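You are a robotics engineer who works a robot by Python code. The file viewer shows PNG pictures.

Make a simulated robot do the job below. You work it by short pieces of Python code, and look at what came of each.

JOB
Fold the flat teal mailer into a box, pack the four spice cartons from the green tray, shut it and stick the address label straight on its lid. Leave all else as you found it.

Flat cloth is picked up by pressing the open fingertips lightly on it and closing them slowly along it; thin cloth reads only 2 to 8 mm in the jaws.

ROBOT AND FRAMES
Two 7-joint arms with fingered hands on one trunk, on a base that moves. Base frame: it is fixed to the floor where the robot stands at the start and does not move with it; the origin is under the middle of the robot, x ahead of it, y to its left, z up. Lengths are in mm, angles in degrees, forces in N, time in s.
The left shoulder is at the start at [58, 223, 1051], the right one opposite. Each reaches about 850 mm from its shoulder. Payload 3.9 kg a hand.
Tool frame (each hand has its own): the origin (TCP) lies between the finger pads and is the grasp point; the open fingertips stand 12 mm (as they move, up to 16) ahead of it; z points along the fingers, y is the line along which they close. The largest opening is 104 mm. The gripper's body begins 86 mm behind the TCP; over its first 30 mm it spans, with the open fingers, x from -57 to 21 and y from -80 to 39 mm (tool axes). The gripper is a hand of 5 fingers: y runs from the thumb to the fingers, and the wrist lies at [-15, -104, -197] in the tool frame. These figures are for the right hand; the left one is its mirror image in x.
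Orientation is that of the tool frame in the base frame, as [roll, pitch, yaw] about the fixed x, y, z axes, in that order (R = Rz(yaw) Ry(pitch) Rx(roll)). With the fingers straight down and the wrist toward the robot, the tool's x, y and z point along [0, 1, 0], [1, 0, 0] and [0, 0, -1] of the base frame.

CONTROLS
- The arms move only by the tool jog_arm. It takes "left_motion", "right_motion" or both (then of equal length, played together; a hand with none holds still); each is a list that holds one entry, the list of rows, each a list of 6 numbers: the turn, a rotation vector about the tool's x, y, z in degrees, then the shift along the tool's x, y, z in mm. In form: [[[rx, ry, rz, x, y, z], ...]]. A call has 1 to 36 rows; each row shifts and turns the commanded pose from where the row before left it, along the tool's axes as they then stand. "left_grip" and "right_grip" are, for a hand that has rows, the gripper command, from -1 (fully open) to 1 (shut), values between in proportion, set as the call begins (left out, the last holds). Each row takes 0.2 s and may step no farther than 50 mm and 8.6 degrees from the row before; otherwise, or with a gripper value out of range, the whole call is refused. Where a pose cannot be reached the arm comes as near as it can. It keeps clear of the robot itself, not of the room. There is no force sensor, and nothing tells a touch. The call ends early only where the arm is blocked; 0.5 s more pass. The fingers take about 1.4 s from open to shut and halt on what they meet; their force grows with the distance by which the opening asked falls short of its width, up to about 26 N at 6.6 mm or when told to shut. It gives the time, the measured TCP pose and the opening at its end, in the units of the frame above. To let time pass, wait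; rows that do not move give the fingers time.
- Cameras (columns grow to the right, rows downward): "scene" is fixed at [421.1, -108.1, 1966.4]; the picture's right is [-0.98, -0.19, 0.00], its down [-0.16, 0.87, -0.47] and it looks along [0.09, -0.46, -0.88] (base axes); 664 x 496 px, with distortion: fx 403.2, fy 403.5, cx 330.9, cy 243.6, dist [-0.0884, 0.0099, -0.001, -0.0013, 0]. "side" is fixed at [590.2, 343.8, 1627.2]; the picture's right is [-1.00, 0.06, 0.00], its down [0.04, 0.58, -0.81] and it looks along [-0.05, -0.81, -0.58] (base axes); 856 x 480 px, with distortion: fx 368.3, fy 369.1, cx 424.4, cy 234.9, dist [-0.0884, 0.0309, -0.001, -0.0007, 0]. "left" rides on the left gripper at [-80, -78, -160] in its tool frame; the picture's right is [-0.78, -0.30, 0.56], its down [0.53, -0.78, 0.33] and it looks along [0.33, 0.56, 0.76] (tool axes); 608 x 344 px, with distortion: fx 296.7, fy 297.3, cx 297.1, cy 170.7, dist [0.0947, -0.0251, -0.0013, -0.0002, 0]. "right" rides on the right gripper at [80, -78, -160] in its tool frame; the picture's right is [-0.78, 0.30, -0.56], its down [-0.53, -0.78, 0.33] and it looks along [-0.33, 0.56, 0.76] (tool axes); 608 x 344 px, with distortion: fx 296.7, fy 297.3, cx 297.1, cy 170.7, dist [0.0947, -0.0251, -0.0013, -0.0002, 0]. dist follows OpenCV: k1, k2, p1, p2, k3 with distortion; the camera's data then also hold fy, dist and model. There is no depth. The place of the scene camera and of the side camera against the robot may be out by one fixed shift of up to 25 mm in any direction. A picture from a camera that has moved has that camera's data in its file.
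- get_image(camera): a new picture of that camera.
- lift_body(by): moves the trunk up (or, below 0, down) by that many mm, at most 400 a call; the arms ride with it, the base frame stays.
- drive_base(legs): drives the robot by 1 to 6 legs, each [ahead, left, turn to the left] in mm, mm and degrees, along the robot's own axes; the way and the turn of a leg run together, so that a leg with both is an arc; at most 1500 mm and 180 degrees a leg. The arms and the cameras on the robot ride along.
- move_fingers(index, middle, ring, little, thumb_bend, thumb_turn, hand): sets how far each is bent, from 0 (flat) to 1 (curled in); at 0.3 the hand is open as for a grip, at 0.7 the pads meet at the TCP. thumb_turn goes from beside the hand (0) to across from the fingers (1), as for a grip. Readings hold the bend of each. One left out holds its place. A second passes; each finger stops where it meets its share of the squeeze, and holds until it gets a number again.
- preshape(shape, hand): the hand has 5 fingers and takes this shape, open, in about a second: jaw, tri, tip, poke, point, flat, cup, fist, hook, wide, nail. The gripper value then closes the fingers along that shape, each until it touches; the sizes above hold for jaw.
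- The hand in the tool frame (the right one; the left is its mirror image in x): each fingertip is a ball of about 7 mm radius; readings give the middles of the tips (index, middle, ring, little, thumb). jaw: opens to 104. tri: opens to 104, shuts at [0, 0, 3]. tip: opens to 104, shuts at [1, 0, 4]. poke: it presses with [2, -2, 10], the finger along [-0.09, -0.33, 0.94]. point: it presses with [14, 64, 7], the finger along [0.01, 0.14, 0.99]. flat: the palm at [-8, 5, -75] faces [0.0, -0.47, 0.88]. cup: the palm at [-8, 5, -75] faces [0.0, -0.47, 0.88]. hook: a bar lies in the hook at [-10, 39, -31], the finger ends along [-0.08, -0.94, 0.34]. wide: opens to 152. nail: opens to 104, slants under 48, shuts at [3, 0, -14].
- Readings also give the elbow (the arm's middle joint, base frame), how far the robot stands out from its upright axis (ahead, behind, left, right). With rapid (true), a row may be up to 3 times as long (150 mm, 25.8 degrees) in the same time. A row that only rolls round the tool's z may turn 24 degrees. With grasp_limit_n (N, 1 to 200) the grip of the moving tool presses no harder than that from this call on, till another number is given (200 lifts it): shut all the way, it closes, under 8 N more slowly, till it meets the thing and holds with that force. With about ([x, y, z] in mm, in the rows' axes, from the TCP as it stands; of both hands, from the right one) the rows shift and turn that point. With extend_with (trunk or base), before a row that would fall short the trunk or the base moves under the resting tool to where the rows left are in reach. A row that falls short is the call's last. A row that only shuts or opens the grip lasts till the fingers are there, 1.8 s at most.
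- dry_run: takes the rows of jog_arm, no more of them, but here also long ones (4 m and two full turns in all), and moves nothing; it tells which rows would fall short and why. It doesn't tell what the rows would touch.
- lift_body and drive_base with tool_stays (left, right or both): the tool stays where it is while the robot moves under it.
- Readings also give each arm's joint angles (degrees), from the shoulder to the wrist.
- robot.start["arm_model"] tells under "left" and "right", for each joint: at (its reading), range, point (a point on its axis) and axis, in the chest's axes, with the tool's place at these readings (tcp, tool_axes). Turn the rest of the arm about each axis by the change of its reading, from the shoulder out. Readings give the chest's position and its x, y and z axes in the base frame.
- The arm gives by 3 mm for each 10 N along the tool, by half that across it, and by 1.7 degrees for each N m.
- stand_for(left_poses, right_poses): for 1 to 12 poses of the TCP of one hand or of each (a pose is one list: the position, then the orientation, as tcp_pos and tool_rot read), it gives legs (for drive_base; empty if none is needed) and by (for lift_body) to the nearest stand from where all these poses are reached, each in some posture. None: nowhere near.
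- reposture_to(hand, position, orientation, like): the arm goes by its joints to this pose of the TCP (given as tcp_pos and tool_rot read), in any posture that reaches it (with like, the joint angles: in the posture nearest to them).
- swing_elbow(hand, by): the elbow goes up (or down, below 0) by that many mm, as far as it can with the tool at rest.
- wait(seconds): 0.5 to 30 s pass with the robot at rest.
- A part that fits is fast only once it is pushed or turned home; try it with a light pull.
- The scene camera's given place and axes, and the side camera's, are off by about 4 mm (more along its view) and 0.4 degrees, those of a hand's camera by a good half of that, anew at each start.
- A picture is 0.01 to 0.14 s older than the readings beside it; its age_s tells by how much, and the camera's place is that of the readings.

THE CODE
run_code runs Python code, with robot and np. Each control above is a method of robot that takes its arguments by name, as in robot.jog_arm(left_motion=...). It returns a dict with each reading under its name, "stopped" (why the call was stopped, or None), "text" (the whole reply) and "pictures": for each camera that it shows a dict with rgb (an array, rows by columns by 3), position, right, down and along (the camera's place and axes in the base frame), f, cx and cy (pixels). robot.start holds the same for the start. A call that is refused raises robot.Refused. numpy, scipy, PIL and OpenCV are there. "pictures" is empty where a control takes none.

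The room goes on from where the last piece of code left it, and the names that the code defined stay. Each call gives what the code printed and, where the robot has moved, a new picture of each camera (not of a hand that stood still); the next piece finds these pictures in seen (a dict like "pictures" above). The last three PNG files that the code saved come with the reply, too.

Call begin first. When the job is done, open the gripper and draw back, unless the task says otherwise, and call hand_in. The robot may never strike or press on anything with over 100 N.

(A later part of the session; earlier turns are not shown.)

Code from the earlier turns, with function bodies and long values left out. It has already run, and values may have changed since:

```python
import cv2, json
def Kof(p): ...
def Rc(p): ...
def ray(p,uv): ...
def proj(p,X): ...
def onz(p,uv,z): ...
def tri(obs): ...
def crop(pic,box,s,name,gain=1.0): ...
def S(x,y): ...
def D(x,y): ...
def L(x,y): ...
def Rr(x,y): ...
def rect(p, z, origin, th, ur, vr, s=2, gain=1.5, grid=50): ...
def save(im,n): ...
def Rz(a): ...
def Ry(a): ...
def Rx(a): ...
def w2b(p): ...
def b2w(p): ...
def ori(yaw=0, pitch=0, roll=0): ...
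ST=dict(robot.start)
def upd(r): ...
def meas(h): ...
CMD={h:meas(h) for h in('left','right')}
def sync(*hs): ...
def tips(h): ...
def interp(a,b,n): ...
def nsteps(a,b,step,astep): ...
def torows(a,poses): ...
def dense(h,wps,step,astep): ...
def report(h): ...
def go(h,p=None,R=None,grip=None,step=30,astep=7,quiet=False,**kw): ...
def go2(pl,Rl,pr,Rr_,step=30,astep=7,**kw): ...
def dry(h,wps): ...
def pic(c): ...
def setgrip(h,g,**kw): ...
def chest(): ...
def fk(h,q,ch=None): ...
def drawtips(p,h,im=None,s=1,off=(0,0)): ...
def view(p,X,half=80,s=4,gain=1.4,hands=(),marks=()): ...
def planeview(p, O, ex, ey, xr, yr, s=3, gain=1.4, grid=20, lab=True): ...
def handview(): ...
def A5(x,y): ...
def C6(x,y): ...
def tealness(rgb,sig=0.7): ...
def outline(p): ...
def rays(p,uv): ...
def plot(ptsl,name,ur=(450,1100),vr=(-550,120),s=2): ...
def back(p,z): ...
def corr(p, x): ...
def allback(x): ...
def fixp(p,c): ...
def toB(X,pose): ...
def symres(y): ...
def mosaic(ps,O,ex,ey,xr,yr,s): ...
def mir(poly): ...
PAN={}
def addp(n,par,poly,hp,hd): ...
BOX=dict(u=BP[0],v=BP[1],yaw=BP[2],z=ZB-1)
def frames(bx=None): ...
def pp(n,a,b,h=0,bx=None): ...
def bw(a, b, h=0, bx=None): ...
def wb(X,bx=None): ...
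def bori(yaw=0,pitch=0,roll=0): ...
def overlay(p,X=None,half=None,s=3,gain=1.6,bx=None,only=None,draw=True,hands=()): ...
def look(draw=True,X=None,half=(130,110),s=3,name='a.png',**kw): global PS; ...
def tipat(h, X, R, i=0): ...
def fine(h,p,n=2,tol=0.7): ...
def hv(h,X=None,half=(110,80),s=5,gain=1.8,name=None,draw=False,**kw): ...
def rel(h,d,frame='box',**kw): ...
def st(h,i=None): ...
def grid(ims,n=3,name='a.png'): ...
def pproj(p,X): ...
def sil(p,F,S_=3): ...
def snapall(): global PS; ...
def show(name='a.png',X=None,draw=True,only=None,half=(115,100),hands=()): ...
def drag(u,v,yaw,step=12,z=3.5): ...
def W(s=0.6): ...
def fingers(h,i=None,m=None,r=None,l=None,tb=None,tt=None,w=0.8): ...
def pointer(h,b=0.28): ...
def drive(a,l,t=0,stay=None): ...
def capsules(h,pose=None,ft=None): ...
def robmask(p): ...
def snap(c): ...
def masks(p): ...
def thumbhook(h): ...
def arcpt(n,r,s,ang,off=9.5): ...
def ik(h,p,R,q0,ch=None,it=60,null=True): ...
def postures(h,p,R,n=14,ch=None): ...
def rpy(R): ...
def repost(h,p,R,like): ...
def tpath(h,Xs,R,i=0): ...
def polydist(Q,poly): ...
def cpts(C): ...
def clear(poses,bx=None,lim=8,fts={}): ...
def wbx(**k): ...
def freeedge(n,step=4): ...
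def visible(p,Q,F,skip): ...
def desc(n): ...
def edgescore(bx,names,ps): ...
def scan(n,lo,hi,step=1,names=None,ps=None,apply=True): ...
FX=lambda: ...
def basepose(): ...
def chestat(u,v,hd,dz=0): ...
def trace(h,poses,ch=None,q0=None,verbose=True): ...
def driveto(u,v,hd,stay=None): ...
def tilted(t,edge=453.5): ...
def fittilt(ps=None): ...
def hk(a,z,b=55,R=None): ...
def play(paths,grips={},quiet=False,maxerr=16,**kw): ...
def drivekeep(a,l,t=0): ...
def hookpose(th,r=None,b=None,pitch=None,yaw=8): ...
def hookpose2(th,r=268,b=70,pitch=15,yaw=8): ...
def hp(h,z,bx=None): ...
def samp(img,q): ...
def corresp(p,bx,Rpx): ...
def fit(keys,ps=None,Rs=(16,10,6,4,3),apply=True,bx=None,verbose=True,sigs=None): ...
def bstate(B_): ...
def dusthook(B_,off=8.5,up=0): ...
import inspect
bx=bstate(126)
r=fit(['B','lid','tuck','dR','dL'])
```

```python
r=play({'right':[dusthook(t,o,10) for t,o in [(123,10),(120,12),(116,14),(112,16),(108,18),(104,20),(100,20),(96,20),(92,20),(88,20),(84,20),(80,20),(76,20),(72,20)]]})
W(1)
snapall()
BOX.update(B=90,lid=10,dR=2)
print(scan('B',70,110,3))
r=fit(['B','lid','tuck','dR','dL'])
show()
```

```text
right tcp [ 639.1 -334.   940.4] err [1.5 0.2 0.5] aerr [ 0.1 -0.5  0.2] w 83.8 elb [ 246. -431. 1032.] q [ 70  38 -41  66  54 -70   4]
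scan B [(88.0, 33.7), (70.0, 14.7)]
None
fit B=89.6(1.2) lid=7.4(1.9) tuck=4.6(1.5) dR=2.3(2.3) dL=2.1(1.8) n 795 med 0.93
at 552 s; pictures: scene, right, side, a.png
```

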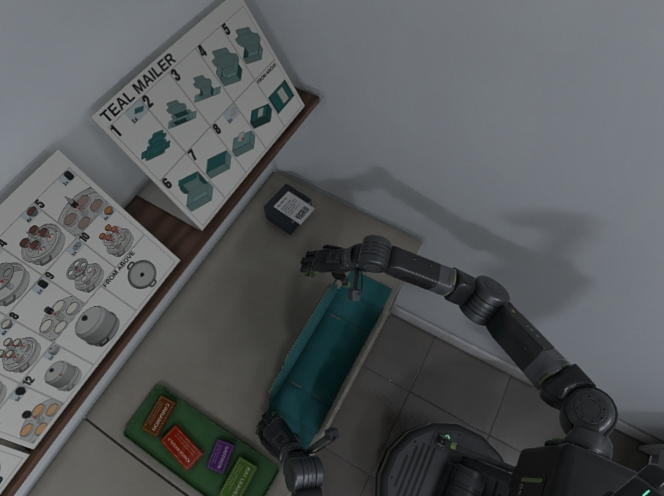

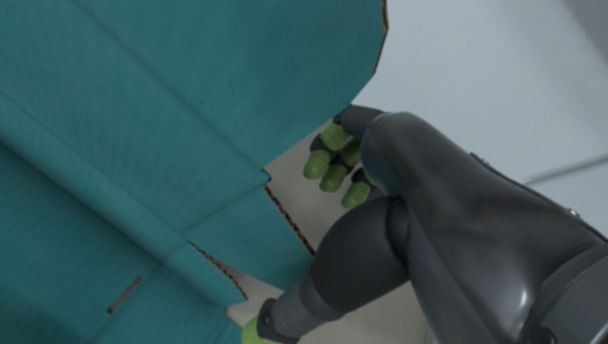

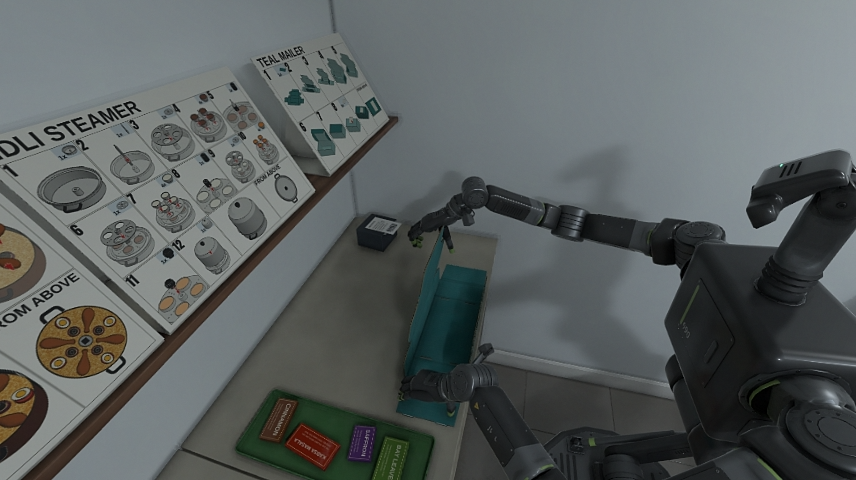

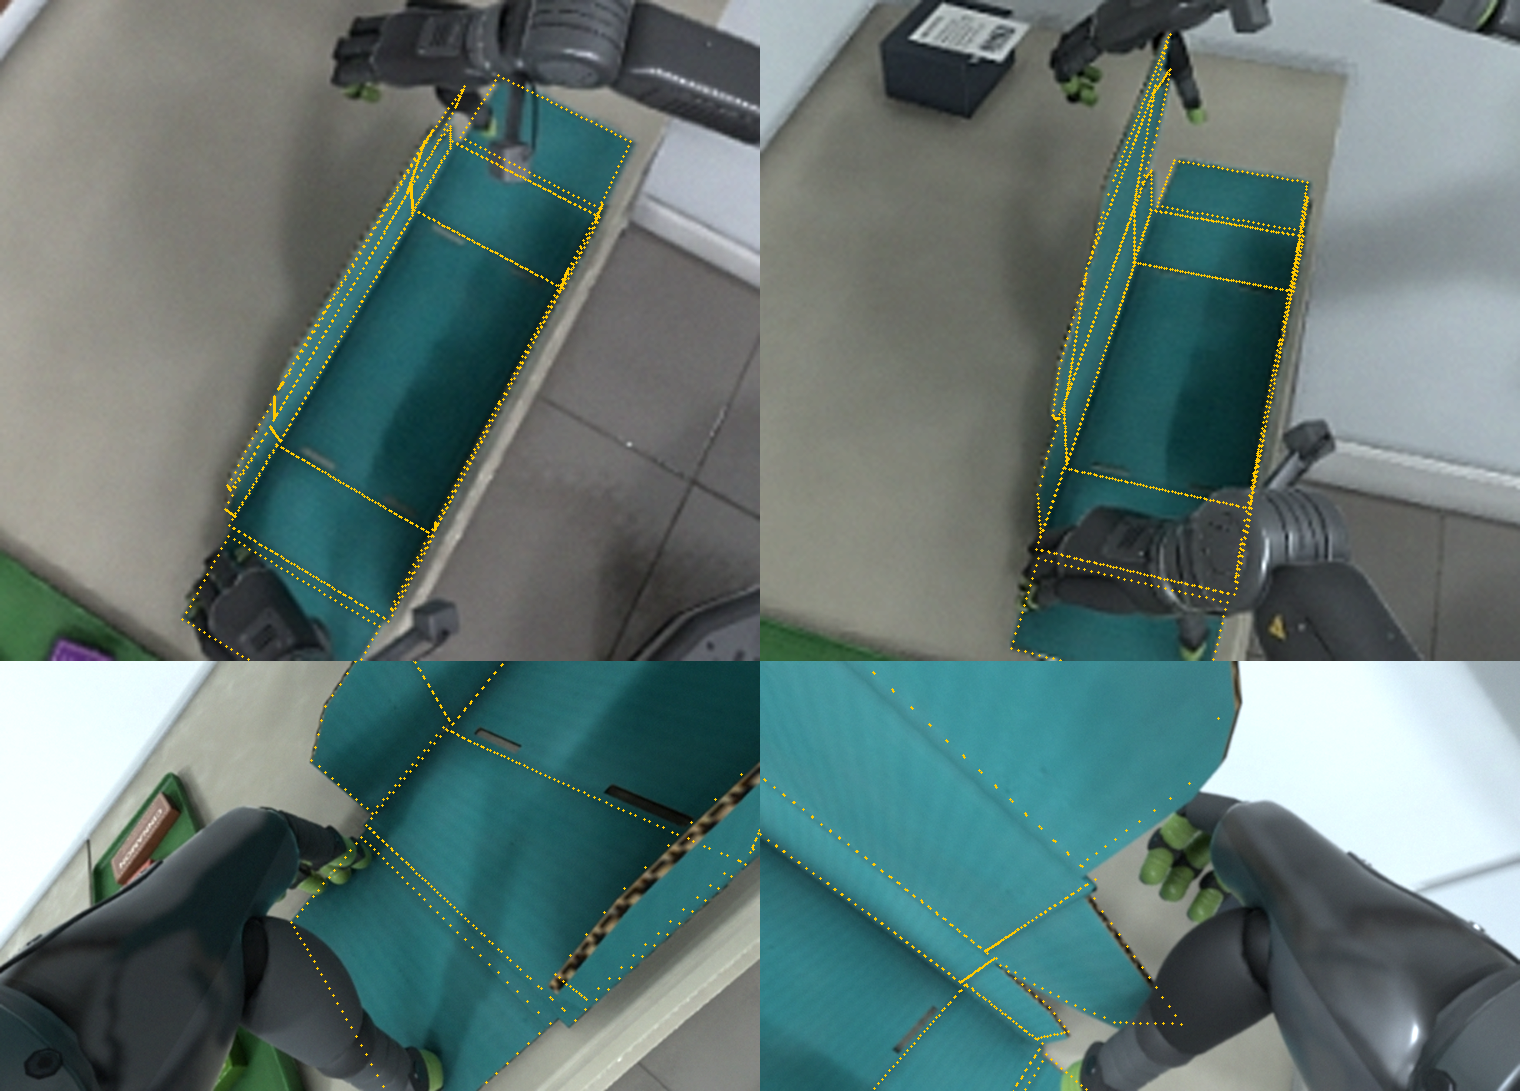

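```python
p,R=CMD['right']
print(wb(p) if True else '')
c=clear({'right':(p,R)},BOX,30); print(c)
rel('right',[0,-85,0],15)
snapall()
show()
```

```text
[  95.  -154.3  154.5]
r.th-dR:4
at 556 s; pictures: scene, right, side, a.png
```

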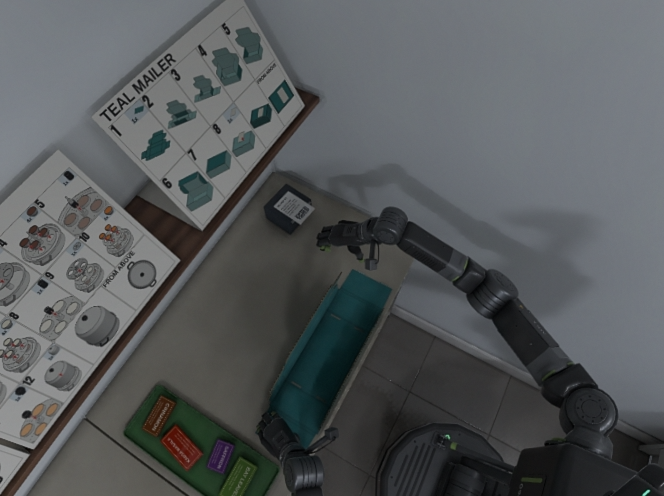

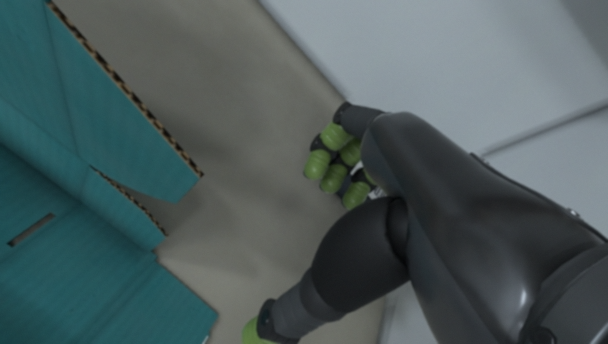

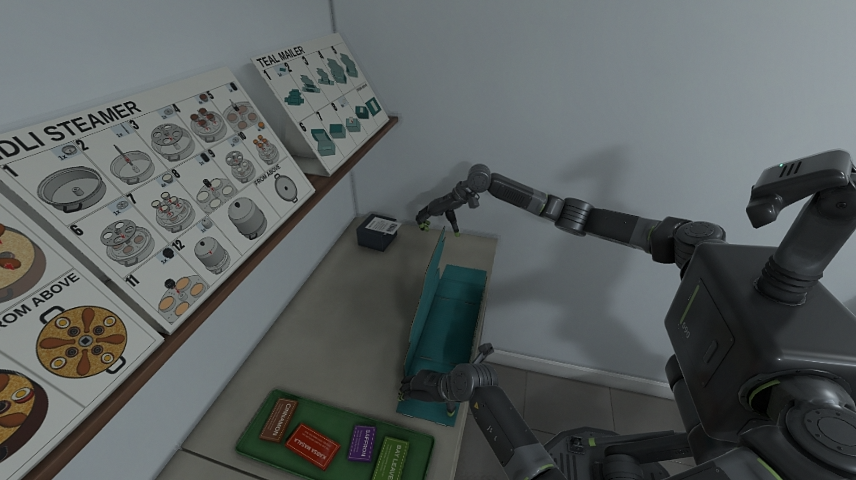

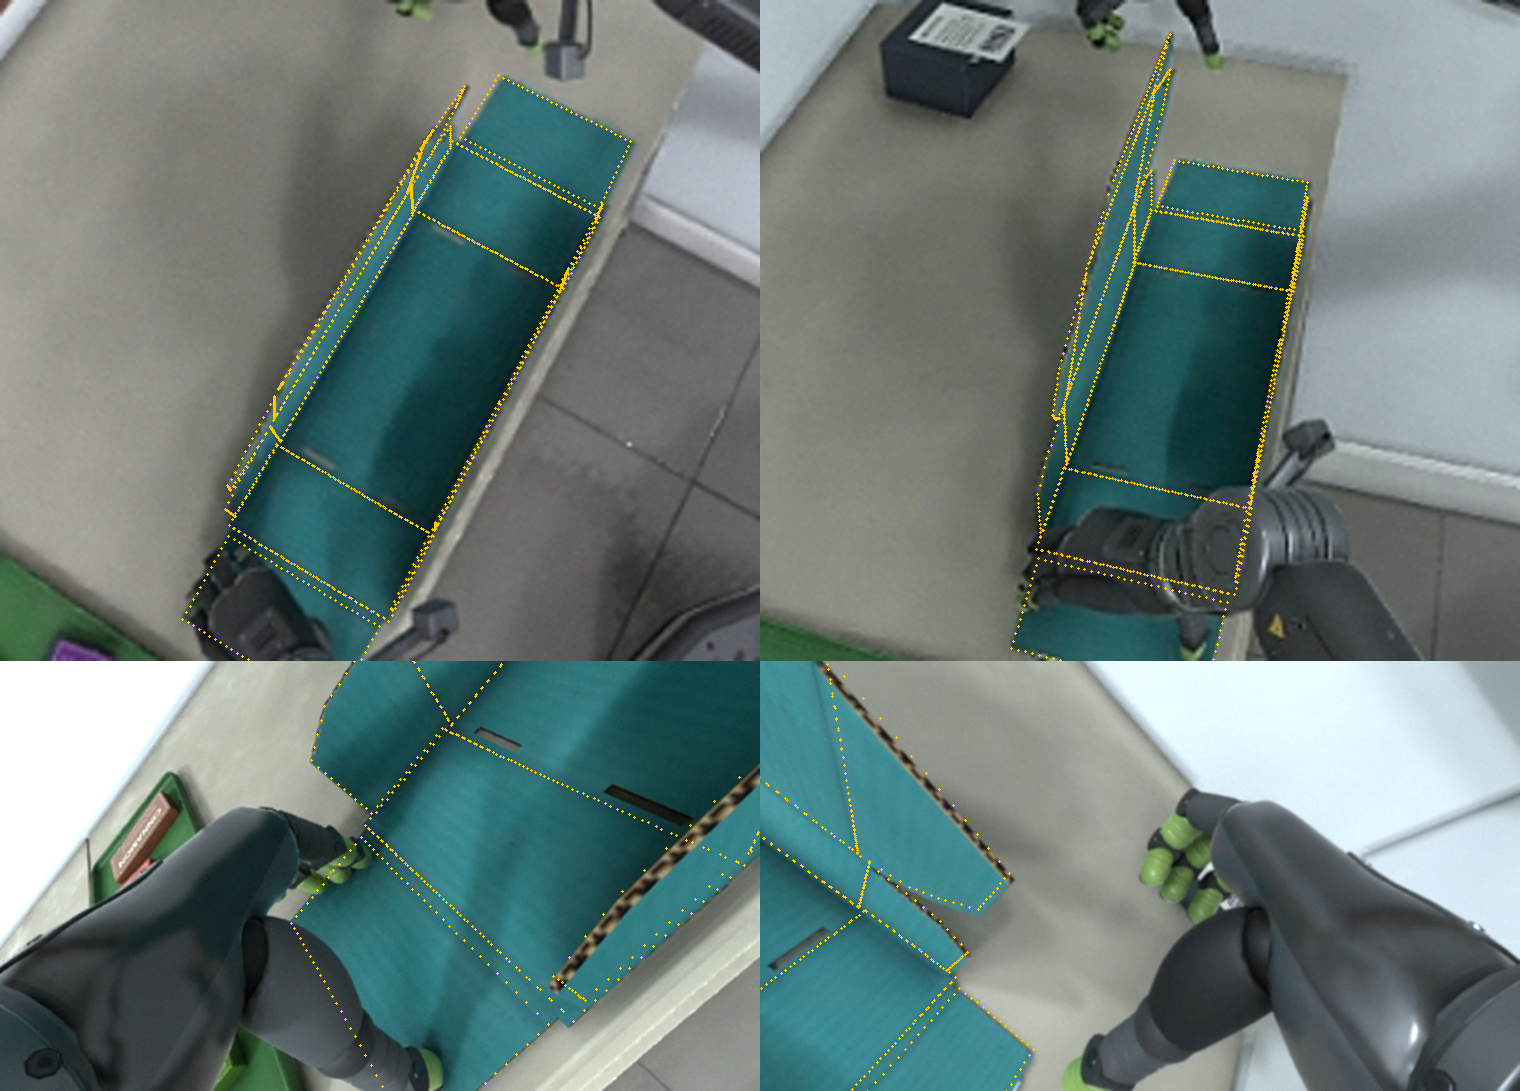

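```python
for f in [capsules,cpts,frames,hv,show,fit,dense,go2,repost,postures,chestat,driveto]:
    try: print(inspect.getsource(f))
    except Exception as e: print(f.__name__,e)
for n in PAN: print(n,{k:(np.round(v,1).tolist() if not isinstance(v,(str,type(None))) else v) for k,v in PAN[n].items()})
print(ST.keys())
```

```text
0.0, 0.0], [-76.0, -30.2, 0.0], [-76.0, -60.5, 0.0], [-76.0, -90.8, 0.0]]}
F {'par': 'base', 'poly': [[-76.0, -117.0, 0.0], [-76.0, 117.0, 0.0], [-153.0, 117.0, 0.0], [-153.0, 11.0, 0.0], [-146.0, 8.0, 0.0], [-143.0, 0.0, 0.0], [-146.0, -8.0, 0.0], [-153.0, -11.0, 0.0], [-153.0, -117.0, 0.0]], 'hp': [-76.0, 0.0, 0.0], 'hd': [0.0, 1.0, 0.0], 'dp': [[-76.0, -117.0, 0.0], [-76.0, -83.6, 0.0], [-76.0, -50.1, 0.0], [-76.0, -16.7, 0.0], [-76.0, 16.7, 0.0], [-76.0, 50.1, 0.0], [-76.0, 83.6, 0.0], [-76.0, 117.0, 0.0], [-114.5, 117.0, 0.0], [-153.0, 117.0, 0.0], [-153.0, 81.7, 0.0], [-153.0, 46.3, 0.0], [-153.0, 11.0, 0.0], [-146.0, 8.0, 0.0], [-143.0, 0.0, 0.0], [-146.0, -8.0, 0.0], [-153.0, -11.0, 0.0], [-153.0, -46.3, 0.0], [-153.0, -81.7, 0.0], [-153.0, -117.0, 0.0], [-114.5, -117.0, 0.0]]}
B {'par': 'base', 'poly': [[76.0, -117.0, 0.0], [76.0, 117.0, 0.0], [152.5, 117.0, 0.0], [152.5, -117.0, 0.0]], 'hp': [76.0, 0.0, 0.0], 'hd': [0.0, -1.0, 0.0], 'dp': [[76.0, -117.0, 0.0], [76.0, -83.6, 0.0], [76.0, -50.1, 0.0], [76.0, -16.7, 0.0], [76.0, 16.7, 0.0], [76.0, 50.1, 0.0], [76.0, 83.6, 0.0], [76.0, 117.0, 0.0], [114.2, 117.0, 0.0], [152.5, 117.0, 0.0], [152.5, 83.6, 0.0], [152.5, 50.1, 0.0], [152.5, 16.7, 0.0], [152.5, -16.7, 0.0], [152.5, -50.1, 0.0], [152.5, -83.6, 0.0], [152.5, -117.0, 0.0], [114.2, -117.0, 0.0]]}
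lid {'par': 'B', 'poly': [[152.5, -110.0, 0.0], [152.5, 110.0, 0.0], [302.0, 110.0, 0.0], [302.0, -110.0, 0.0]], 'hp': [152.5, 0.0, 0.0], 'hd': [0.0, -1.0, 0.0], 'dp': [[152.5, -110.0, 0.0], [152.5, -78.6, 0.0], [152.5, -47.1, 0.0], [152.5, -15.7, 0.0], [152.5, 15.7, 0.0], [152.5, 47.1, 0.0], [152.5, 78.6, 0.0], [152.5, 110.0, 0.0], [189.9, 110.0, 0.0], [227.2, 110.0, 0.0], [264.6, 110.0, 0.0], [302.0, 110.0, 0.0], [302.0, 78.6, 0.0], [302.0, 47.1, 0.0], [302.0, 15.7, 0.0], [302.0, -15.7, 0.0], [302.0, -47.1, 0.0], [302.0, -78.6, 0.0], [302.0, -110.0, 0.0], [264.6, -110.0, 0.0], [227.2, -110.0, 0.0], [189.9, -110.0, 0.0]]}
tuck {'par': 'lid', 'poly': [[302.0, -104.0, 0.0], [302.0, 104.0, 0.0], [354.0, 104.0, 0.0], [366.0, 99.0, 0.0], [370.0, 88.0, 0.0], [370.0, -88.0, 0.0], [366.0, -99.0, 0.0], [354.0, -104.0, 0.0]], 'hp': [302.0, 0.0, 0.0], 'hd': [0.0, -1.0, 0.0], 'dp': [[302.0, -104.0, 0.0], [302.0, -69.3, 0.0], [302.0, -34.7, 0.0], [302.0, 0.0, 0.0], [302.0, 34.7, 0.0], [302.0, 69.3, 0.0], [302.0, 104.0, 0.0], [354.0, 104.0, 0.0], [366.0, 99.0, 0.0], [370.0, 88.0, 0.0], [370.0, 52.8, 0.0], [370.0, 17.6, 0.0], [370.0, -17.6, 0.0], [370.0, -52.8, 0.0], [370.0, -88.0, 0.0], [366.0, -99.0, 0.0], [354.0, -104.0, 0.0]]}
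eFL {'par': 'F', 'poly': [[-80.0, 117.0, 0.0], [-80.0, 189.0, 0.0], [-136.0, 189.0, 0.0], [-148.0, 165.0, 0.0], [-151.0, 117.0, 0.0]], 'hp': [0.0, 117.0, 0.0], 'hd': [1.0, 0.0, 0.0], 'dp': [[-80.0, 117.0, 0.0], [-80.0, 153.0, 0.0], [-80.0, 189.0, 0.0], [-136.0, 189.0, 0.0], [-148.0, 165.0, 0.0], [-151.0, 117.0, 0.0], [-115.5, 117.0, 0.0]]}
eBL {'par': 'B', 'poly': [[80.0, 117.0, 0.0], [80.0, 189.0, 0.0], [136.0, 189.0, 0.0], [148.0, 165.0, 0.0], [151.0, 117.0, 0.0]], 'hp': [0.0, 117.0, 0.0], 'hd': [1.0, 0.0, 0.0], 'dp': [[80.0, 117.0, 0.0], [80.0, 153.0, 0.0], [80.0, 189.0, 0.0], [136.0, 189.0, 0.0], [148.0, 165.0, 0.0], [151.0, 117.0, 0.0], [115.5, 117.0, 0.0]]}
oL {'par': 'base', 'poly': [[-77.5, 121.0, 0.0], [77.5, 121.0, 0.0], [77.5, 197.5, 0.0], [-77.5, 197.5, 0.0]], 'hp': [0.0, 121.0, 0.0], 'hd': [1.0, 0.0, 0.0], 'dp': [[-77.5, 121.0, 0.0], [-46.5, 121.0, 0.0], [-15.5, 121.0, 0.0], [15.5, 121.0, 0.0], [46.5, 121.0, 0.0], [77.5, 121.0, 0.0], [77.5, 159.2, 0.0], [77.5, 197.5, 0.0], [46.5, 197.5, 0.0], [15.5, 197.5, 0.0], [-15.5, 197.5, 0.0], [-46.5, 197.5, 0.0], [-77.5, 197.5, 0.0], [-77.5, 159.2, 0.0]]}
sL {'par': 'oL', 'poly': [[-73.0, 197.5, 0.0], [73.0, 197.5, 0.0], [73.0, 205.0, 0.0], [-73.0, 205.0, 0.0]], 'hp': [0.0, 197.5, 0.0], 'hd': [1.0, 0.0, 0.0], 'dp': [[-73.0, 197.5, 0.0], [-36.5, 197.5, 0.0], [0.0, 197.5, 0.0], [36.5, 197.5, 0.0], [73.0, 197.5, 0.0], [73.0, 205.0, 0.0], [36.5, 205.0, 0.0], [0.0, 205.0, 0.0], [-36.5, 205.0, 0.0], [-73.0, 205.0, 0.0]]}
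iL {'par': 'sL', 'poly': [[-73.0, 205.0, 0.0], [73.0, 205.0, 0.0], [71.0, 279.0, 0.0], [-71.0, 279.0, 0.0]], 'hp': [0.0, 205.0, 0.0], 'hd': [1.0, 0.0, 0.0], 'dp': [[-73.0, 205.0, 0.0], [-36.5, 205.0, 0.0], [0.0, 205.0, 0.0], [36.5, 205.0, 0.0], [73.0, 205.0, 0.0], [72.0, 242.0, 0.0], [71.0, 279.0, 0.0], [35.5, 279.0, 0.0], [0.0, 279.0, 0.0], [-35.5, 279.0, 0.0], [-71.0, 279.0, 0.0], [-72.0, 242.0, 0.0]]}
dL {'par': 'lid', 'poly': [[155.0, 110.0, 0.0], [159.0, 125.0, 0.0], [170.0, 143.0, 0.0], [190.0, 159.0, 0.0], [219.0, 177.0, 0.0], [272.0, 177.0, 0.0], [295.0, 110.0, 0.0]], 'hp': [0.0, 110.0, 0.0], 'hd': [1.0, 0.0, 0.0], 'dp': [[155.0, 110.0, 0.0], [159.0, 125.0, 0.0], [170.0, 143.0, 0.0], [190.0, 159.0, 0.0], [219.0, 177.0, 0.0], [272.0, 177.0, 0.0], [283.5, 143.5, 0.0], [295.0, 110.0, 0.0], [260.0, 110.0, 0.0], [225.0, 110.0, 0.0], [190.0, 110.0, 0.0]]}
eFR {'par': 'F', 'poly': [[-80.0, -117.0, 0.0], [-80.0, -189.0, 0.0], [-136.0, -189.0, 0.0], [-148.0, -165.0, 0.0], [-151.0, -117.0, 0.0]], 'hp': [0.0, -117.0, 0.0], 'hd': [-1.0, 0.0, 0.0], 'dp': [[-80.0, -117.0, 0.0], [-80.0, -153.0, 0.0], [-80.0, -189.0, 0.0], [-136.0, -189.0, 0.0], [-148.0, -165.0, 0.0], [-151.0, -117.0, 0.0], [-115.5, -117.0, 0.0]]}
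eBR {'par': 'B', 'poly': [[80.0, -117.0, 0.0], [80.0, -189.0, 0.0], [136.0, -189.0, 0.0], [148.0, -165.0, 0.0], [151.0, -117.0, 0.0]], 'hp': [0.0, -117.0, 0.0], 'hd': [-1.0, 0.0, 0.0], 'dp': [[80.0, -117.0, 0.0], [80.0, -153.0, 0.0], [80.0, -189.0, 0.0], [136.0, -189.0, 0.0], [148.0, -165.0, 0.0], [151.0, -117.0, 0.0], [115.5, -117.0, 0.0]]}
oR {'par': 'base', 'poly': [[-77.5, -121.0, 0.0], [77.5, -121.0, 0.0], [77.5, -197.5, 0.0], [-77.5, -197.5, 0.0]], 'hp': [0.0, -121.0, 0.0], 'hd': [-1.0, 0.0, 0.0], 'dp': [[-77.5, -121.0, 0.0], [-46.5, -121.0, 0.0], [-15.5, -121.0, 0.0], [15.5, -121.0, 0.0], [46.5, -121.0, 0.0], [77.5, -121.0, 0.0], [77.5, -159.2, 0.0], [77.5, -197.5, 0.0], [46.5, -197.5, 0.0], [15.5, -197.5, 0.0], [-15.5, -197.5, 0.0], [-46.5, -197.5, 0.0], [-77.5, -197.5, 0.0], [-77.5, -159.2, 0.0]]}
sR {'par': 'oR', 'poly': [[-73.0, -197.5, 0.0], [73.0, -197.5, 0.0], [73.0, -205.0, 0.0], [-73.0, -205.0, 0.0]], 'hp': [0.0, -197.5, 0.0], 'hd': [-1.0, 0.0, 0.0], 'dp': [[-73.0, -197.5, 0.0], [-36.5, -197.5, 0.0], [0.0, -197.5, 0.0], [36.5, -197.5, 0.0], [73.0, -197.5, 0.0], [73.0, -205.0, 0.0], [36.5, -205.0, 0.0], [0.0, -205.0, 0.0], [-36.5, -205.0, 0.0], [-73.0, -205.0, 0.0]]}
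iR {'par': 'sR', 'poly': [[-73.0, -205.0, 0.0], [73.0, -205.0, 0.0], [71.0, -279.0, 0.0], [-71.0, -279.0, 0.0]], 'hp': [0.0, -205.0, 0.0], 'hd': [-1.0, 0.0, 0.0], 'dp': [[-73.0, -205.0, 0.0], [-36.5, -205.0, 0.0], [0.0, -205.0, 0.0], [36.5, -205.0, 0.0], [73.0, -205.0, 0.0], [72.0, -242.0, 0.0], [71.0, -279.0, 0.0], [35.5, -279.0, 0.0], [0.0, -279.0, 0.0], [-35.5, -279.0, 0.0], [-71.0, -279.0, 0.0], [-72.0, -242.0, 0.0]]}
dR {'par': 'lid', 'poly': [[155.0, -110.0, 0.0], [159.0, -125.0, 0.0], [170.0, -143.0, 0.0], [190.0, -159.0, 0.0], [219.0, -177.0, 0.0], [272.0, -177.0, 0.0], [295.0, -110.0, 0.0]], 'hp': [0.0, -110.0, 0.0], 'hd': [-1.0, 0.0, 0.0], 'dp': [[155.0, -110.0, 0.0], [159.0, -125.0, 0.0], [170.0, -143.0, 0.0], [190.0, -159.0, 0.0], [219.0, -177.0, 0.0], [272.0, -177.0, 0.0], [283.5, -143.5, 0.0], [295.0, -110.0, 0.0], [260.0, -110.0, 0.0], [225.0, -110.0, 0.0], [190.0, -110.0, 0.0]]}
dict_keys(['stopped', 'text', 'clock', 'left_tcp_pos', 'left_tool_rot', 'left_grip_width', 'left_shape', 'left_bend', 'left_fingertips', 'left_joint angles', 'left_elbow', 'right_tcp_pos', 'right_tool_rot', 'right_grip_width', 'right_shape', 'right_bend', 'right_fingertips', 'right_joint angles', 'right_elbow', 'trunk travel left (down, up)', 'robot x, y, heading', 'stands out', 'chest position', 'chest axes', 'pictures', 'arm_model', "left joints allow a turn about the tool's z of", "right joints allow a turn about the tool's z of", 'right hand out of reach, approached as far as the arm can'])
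at 556 s; pictures: none, as the robot has not moved
```

```python
rel('right',[0,-15,20])
upd(robot.preshape(shape='point',hand='right'));W(1.0)
print(ST['right_fingertips'],ST['right_bend'])
report('right')
def earpose(h,n,th,r,ht,R,off=8.5):
    s=(76+ht)*(1 if n[1]=='B' else -1)
    X=arcpt(n,r,s,th,off)
    return (tipat(h,X,R,0),R)
for yaw,pitch,roll in [(0,-10,25),(0,0,25),(10,-10,30),(20,-10,20)]:
    print('---',yaw,pitch,roll)
    P_=[]
    for th in (-12,0,20,45,70,90,115,135):
        R=bori(yaw,pitch+max(0,th-45)*0.2,roll-max(0,th-20)*0.1)
        po=earpose('right','eBR',th,60,45,R);P_.append(po)
        print(th,wb(po[0]).round(0),clear({'right':po},wbx(eBR=max(th,0)),8))
    trace('right',P_[::2]+P_[-1:])
```

```text
[[12.4, 62.9, 0.1], [-10.0, -7.2, -56.3], [-24.4, -9.2, -64.6], [-37.3, -10.2, -67.2], [18.2, 31.6, -27.4]] [0.29, 1.0, 1.0, 1.0, 0.98, 0.87]
right tcp [ 637.4 -434.5  960.5] err [-0.1 -0.3  0.6] aerr [-0.  -0.4  0.2] w 96.1 elb [ 235. -455. 1056.] q [ 74  42 -36  54  61 -70 -12]
--- 0 -10 25
-12 [  35. -190.   48.] r.th-eBR:0
0 [  23. -193.   48.] r.f0-eBR:-1
20 [   2. -192.   48.] r.f0-eBR:-1
45 [ -22. -181.   49.] r.f0-eBR:-1
70 [ -40. -159.   45.] r.f0-eBR:-1
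90 [ -47. -138.   41.] r.f0-eBR:0
115 [ -44. -110.   36.] r.f0-eBR:0
135 [-34. -91.  33.] r.f0-eBR:0
right [ 59.  43. -36.  55.  77. -68.   3.] e 0 0 m 47 elb [ 207. -459.  999.]
right [ 54.  50. -38.  67.  81. -66.   9.] e 0 0 m 49 elb [ 173. -489. 1000.]
right [ 46.  59. -42.  90.  72. -57.  27.] e 0 0 m 54 elb [ 129. -521. 1006.]
right [ 43.  58. -46. 103.  49. -52.  48.] e 0 0 m 41 elb [ 125. -518.  995.]
right [ 43.  55. -48. 104.  39. -53.  53.] e 0 0 m 40 elb [ 133. -506.  982.]
--- 0 0 25
-12 [  34. -185.   38.] r.th-eBR:0
0 [  22. -188.   38.] r.f0-eBR:-2
20 [   1. -188.   38.] r.f0-eBR:0
45 [ -23. -177.   39.] r.f0-eBR:-1
70 [ -40. -155.   35.] r.f0-eBR:-1
90 [ -46. -134.   31.] r.f1-eFR:7 r.f0-eBR:0
115 [ -43. -107.   26.] r.th-F:2 r.f2-eFR:1 r.f3-eFR:0 r.f1-eFR:4 r.th-eFR:5 r.f0-eBR:0
135 [-32. -88.  22.] r.th-F:0 r.f2-eFR:6 r.f3-eFR:4 r.f0-eBR:0
right [ 48.  46. -30.  68.  73. -57.   9.] e 0 0 m 58 elb [ 170. -474.  971.]
right [ 42.  52. -29.  78.  74. -55.  14.] e 0 0 m 60 elb [ 138. -498.  973.]
right [ 33.  58. -32.  97.  59. -48.  34.] e 0 0 m 47 elb [  99. -522.  979.]
right [ 28.  53. -33. 107.  32. -48.  51.] e 0 0 m 37 elb [  94. -505.  950.]
right [ 27.  49. -33. 107.  22. -49.  54.] e 0 0 m 37 elb [ 100. -486.  930.]
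--- 10 -10 30
-12 [  39. -201.   47.] r.th-eBR:2
0 [  27. -204.   47.] r.f0-eBR:-1
20 [   6. -203.   47.] r.f0-eBR:-1
45 [ -18. -192.   48.] r.f0-eBR:-1
70 [ -36. -170.   44.] r.f0-eBR:-1
90 [ -44. -148.   40.] r.f0-eBR:0
115 [ -42. -120.   36.] r.f0-eBR:0
135 [ -32. -100.   32.] r.f0-eBR:0
right [ 67.  36. -33.  33.  83. -76. -20.] e 0 0 m 31 elb [ 242. -428. 1020.]
right [ 58.  45. -35.  50.  88. -74. -12.] e 0 0 m 41 elb [ 201. -466. 1002.]
right [ 45.  55. -35.  79.  85. -62.   5.] e 0 0 m 53 elb [ 138. -508.  990.]
right [ 39.  57. -37.  95.  69. -49.  22.] e 0 0 m 49 elb [ 118. -514.  982.]
right [ 39.  55. -39.  97.  59. -46.  29.] e 0 0 m 47 elb [ 123. -507.  974.]
--- 20 -10 20
-12 [  44. -210.   49.] r.th-eBR:2
0 [  32. -213.   50.] r.f0-eBR:-1
20 [  11. -212.   50.] r.f0-eBR:-1
45 [ -13. -201.   51.] r.f0-eBR:-1
70 [ -31. -180.   46.] r.f0-eBR:-1
90 [ -39. -159.   42.] r.f0-eBR:0
115 [ -37. -132.   37.] r.f0-eBR:0
135 [ -27. -112.   33.] r.f0-eBR:0
right [ 73.  34. -39.  27.  79. -77. -31.] e 0 0 m 25 elb [ 259. -414. 1042.]
right [ 65.  44. -43.  48.  86. -76. -21.] e 0 0 m 39 elb [ 217. -460. 1022.]
right [ 53.  55. -44.  78.  84. -64.  -5.] e 0 0 m 51 elb [ 155. -508. 1011.]
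right [ 46.  58. -45.  93.  71. -51.   9.] e 0 0 m 51 elb [ 133. -517. 1001.]
right [ 45.  56. -46.  95.  63. -47.  14.] e 0 0 m 49 elb [ 136. -511.  992.]
at 562 s; pictures: scene, right, side
```

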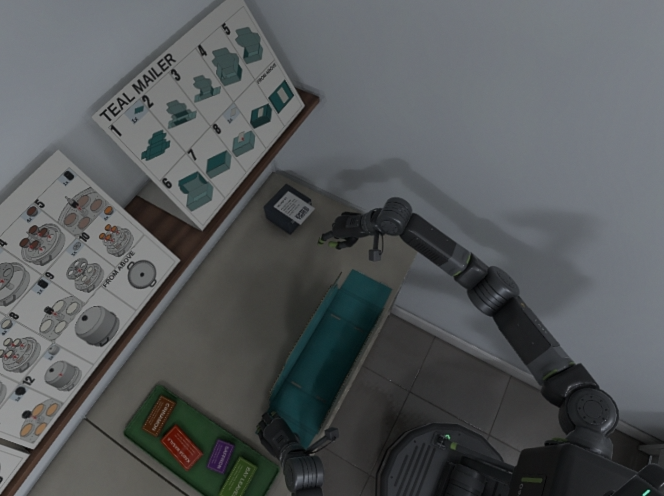

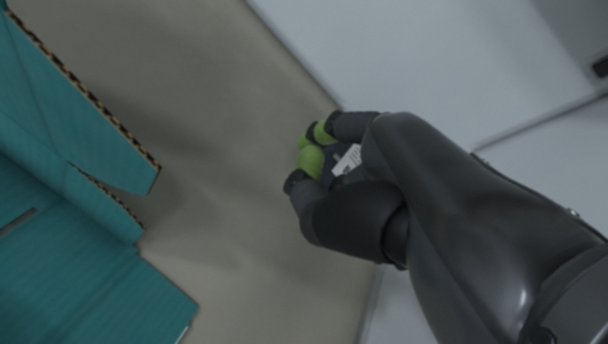

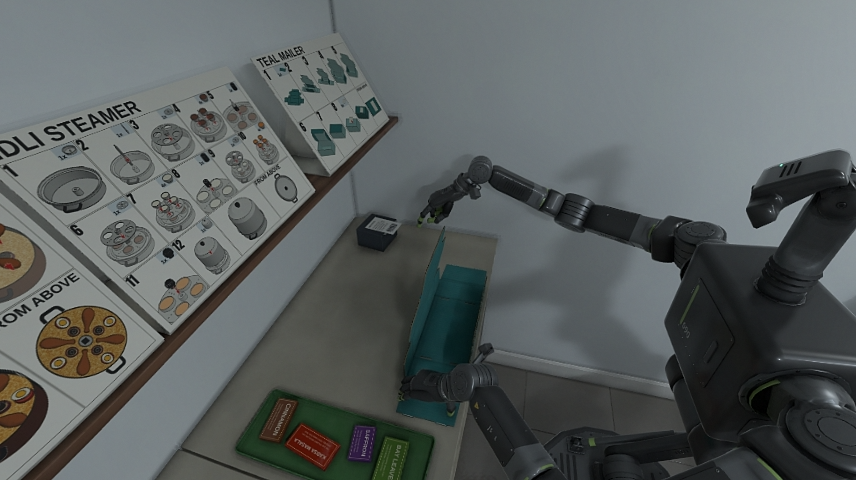

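```python
def eBRpose(th,r=60,ht=45,off=8.5):
    R=bori(0,-14+max(0,th-45)*0.22,25-max(0,th-20)*0.1)
    return earpose('right','eBR',th,r,ht,R,off)
p1=eBRpose(0,115,90,22);p2=eBRpose(0,105,45,22);p3=eBRpose(0,60,45,20)
for p in (p1,p2,p3): print(wb(p[0]).round(0),clear({'right':p},BOX,15))
trace('right',[p1,p2,p3])
go('right',*p1,quiet=True);go('right',*p2,quiet=True);go('right',*p3,step=12)
snapall();show(hands=('right',))
```

```text
[  38. -250.   97.] 
[  37. -240.   52.] 
[  35. -195.   52.] r.f0-eBR:10 r.th-eBR:3
right [ 72.  42. -40.  37.  81. -78.  -9.] e 0 0 m 35 elb [ 235. -453. 1051.]
right [ 68.  41. -41.  36.  82. -73. -10.] e 0 0 m 34 elb [ 232. -448. 1032.]
right [ 65.  42. -44.  48.  83. -71.   0.] e 0 0 m 44 elb [ 222. -454. 1020.]
right tcp [ 578.3 -374.2  838.2] err [0.6 0.2 0.8] aerr [-0.1 -0.3 -0. ] w 96.1 elb [ 225. -446. 1004.] q [ 61  40 -32  50  74 -75   0]
at 567 s; pictures: scene, right, side, a.png
```

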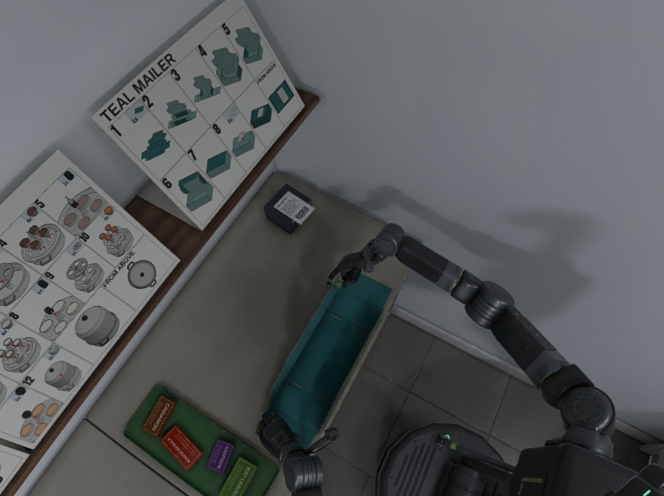

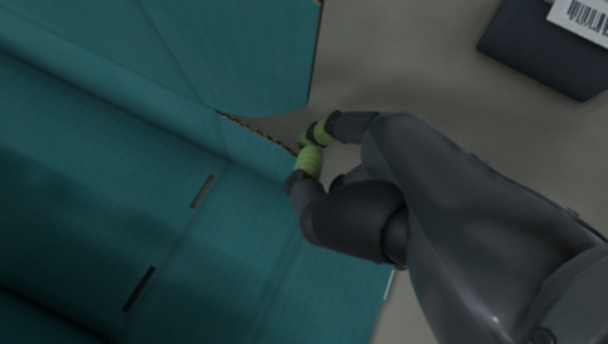

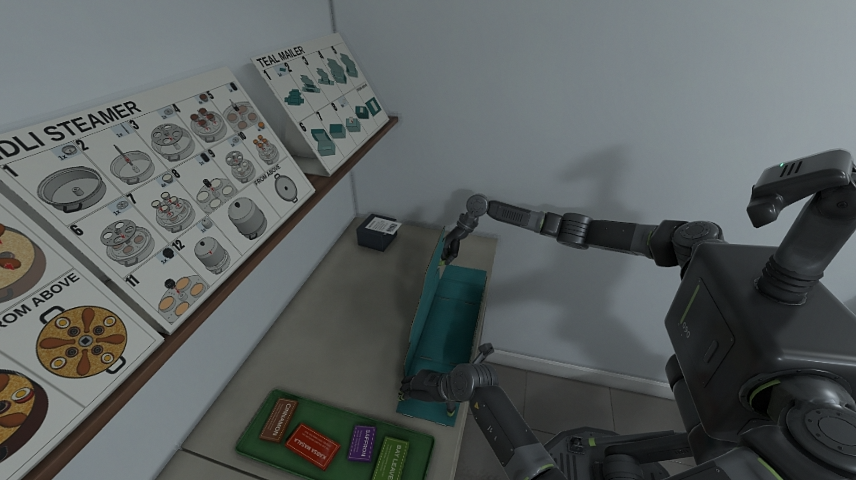

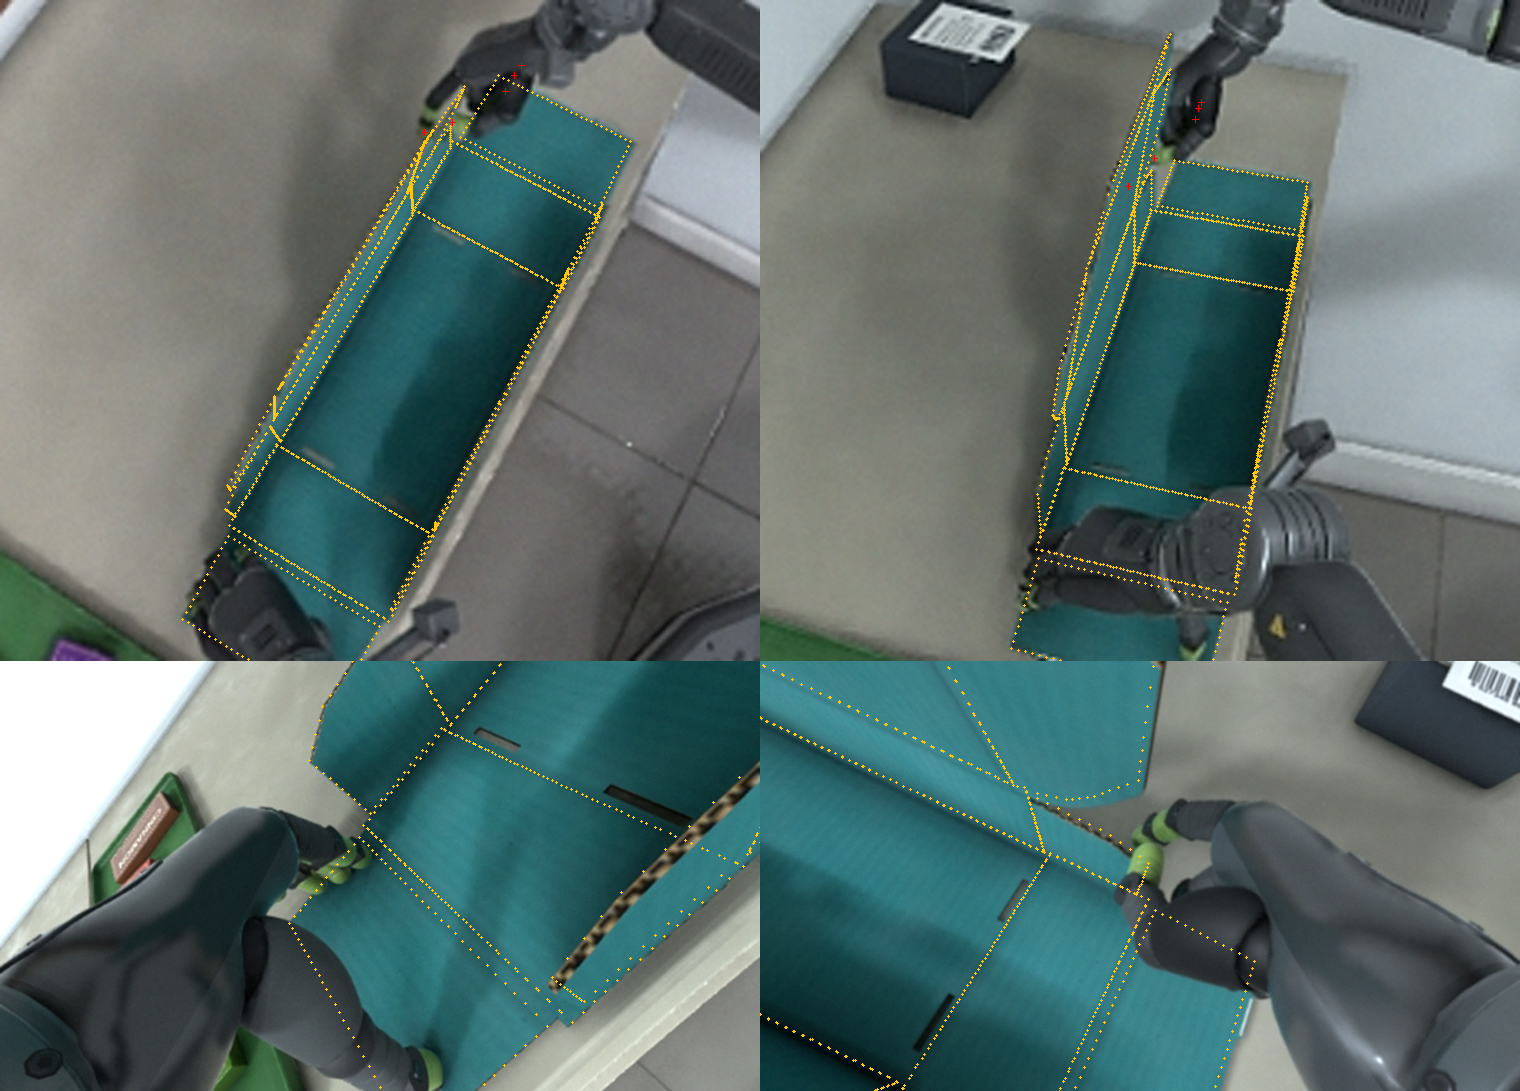

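```python
play({'right':[eBRpose(0,59,45,14)]+[eBRpose(t,58) for t in np.arange(0,81,5.)]})
snapall();BOX['eBR']=80
fit(['B','lid','eBR','u','v','yaw']);show()
```

```text
right tcp [ 500.  -329.   832.3] err [-0.7 -0.1  0.4] aerr [ 0.1 -0.6 -0.2] w 96.1 elb [ 133. -503.  972.] q [ 40  53 -31  92  65 -65  27]
fit B=823.6(1.4) lid=714.2(2.0) eBR=81.6(3.8) u=524.8(0.5) v=-171.3(1.3) yaw=-5.3(0.2) n 627 med 1.06
at 574 s; pictures: scene, right, side, a.png
```

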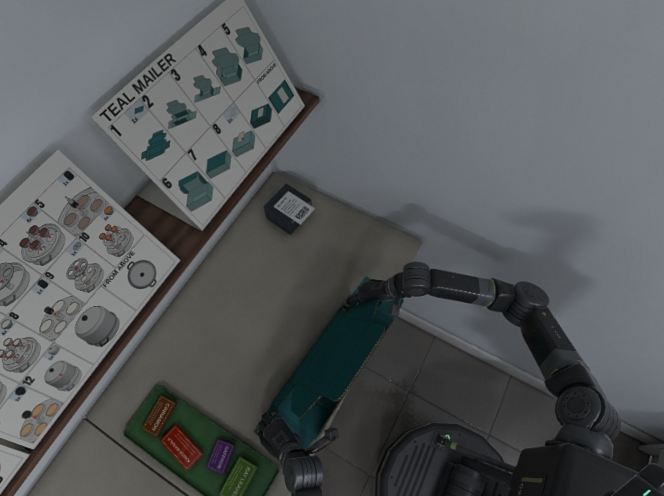

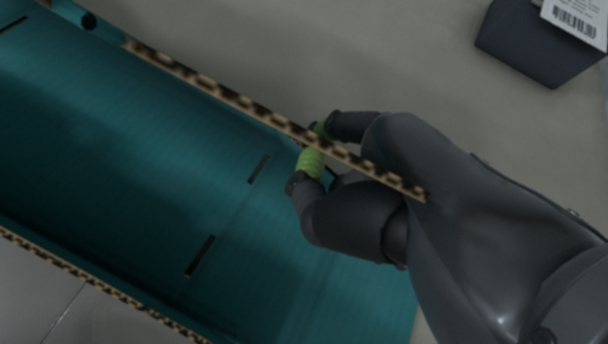

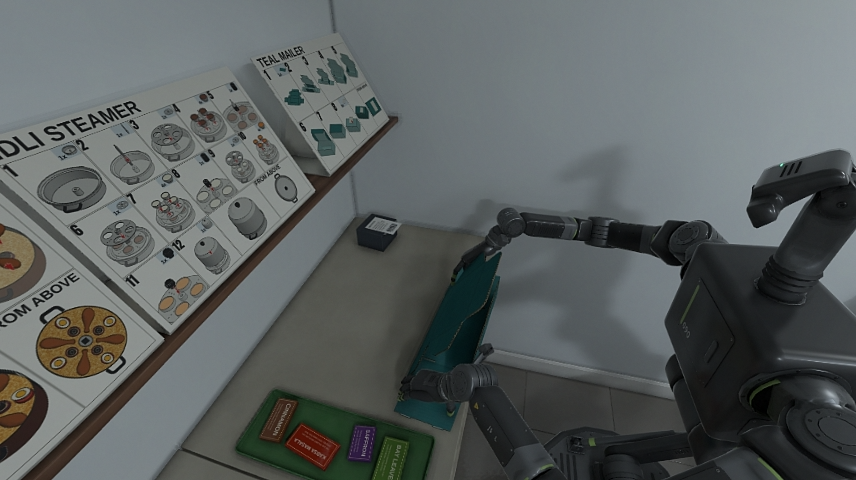

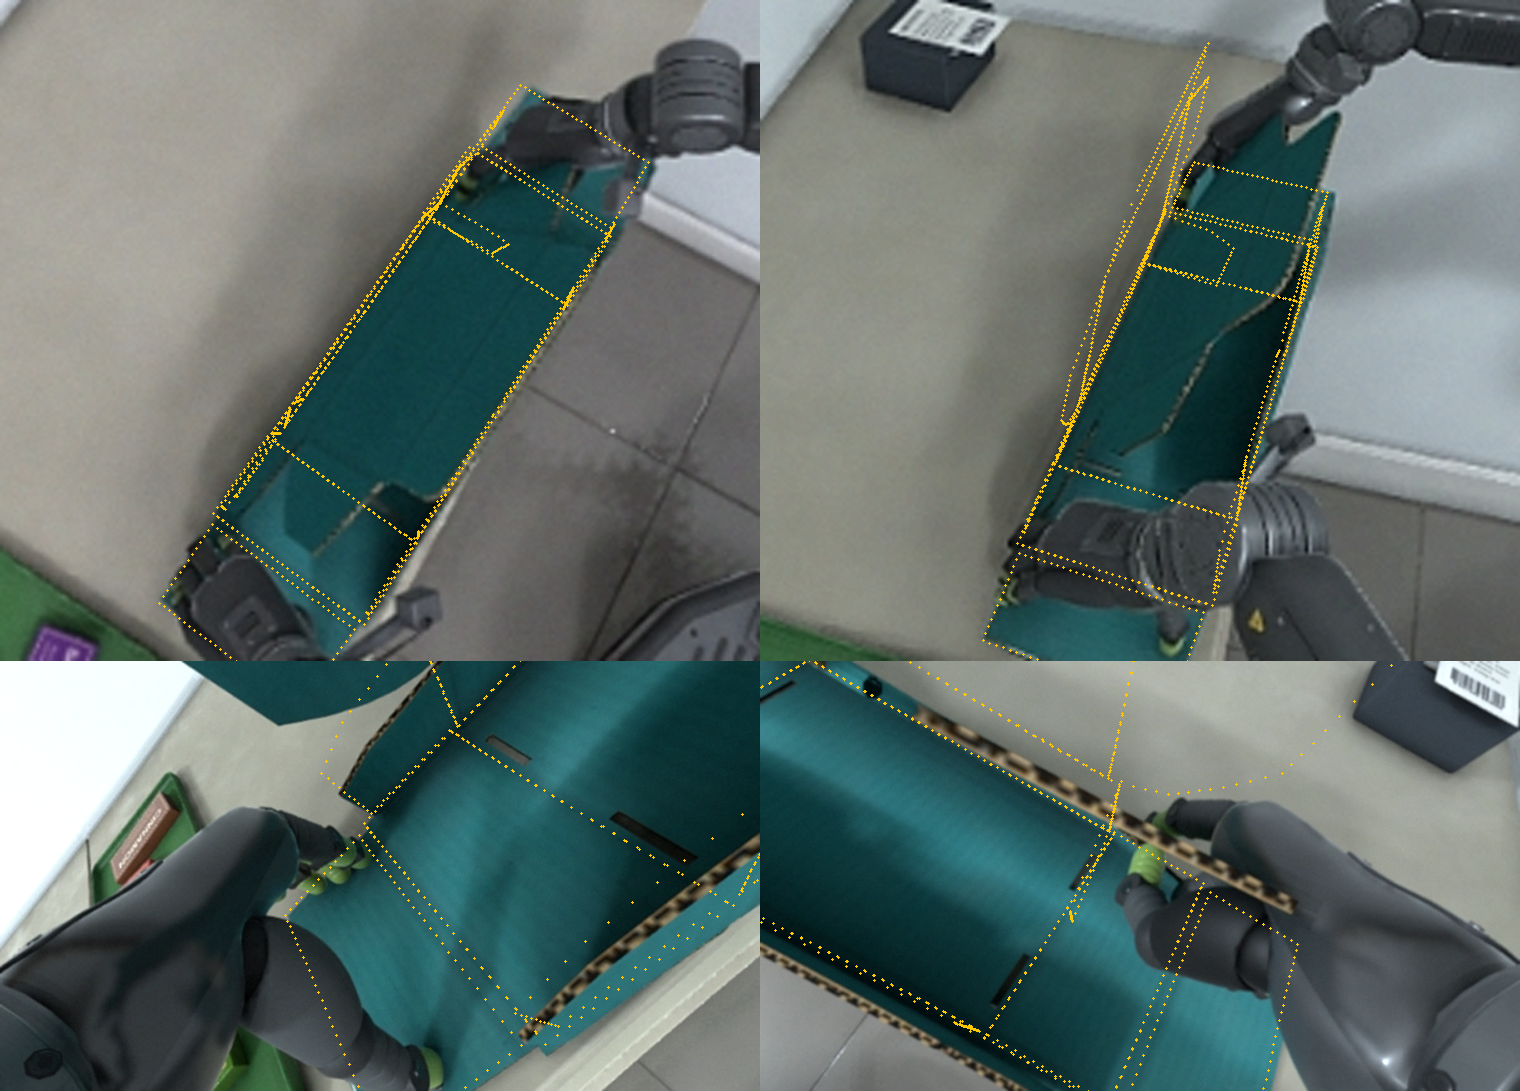

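```python
BOX.update(B=115,lid=7,eBR=20,u=525,v=-175,yaw=-5.3)
scan('B',100,130,2)
fit(['B','lid','u','v','yaw']);scan('eBR',0,80,5)
show()
p=PS['right'];save(cv2.resize(np.clip(p['rgb'][60:260,200:460].astype(float)*2.0,0,255).astype(np.uint8),None,fx=4,fy=4,interpolation=cv2.INTER_CUBIC),'b.png')
print(ST['right_fingertips'],ST['right_bend'])
```

```text
scan B [(118.0, 31.6), (100.0, 12.1)]
fit B=119.7(0.7) lid=3.3(1.0) u=522.2(0.4) v=-170.5(0.9) yaw=-6.2(0.2) n 758 med 0.79
scan eBR [(80.0, 2.7), (45.0, 1.9), (5.0, 0.8)]
[[13.7, 62.1, -0.9], [-10.0, -7.2, -56.3], [-24.4, -9.2, -64.6], [-37.3, -10.2, -67.2], [18.2, 31.6, -27.4]] [0.29, 1.0, 1.0, 1.0, 0.98, 0.87]
at 574 s; pictures: a.png, b.png
```

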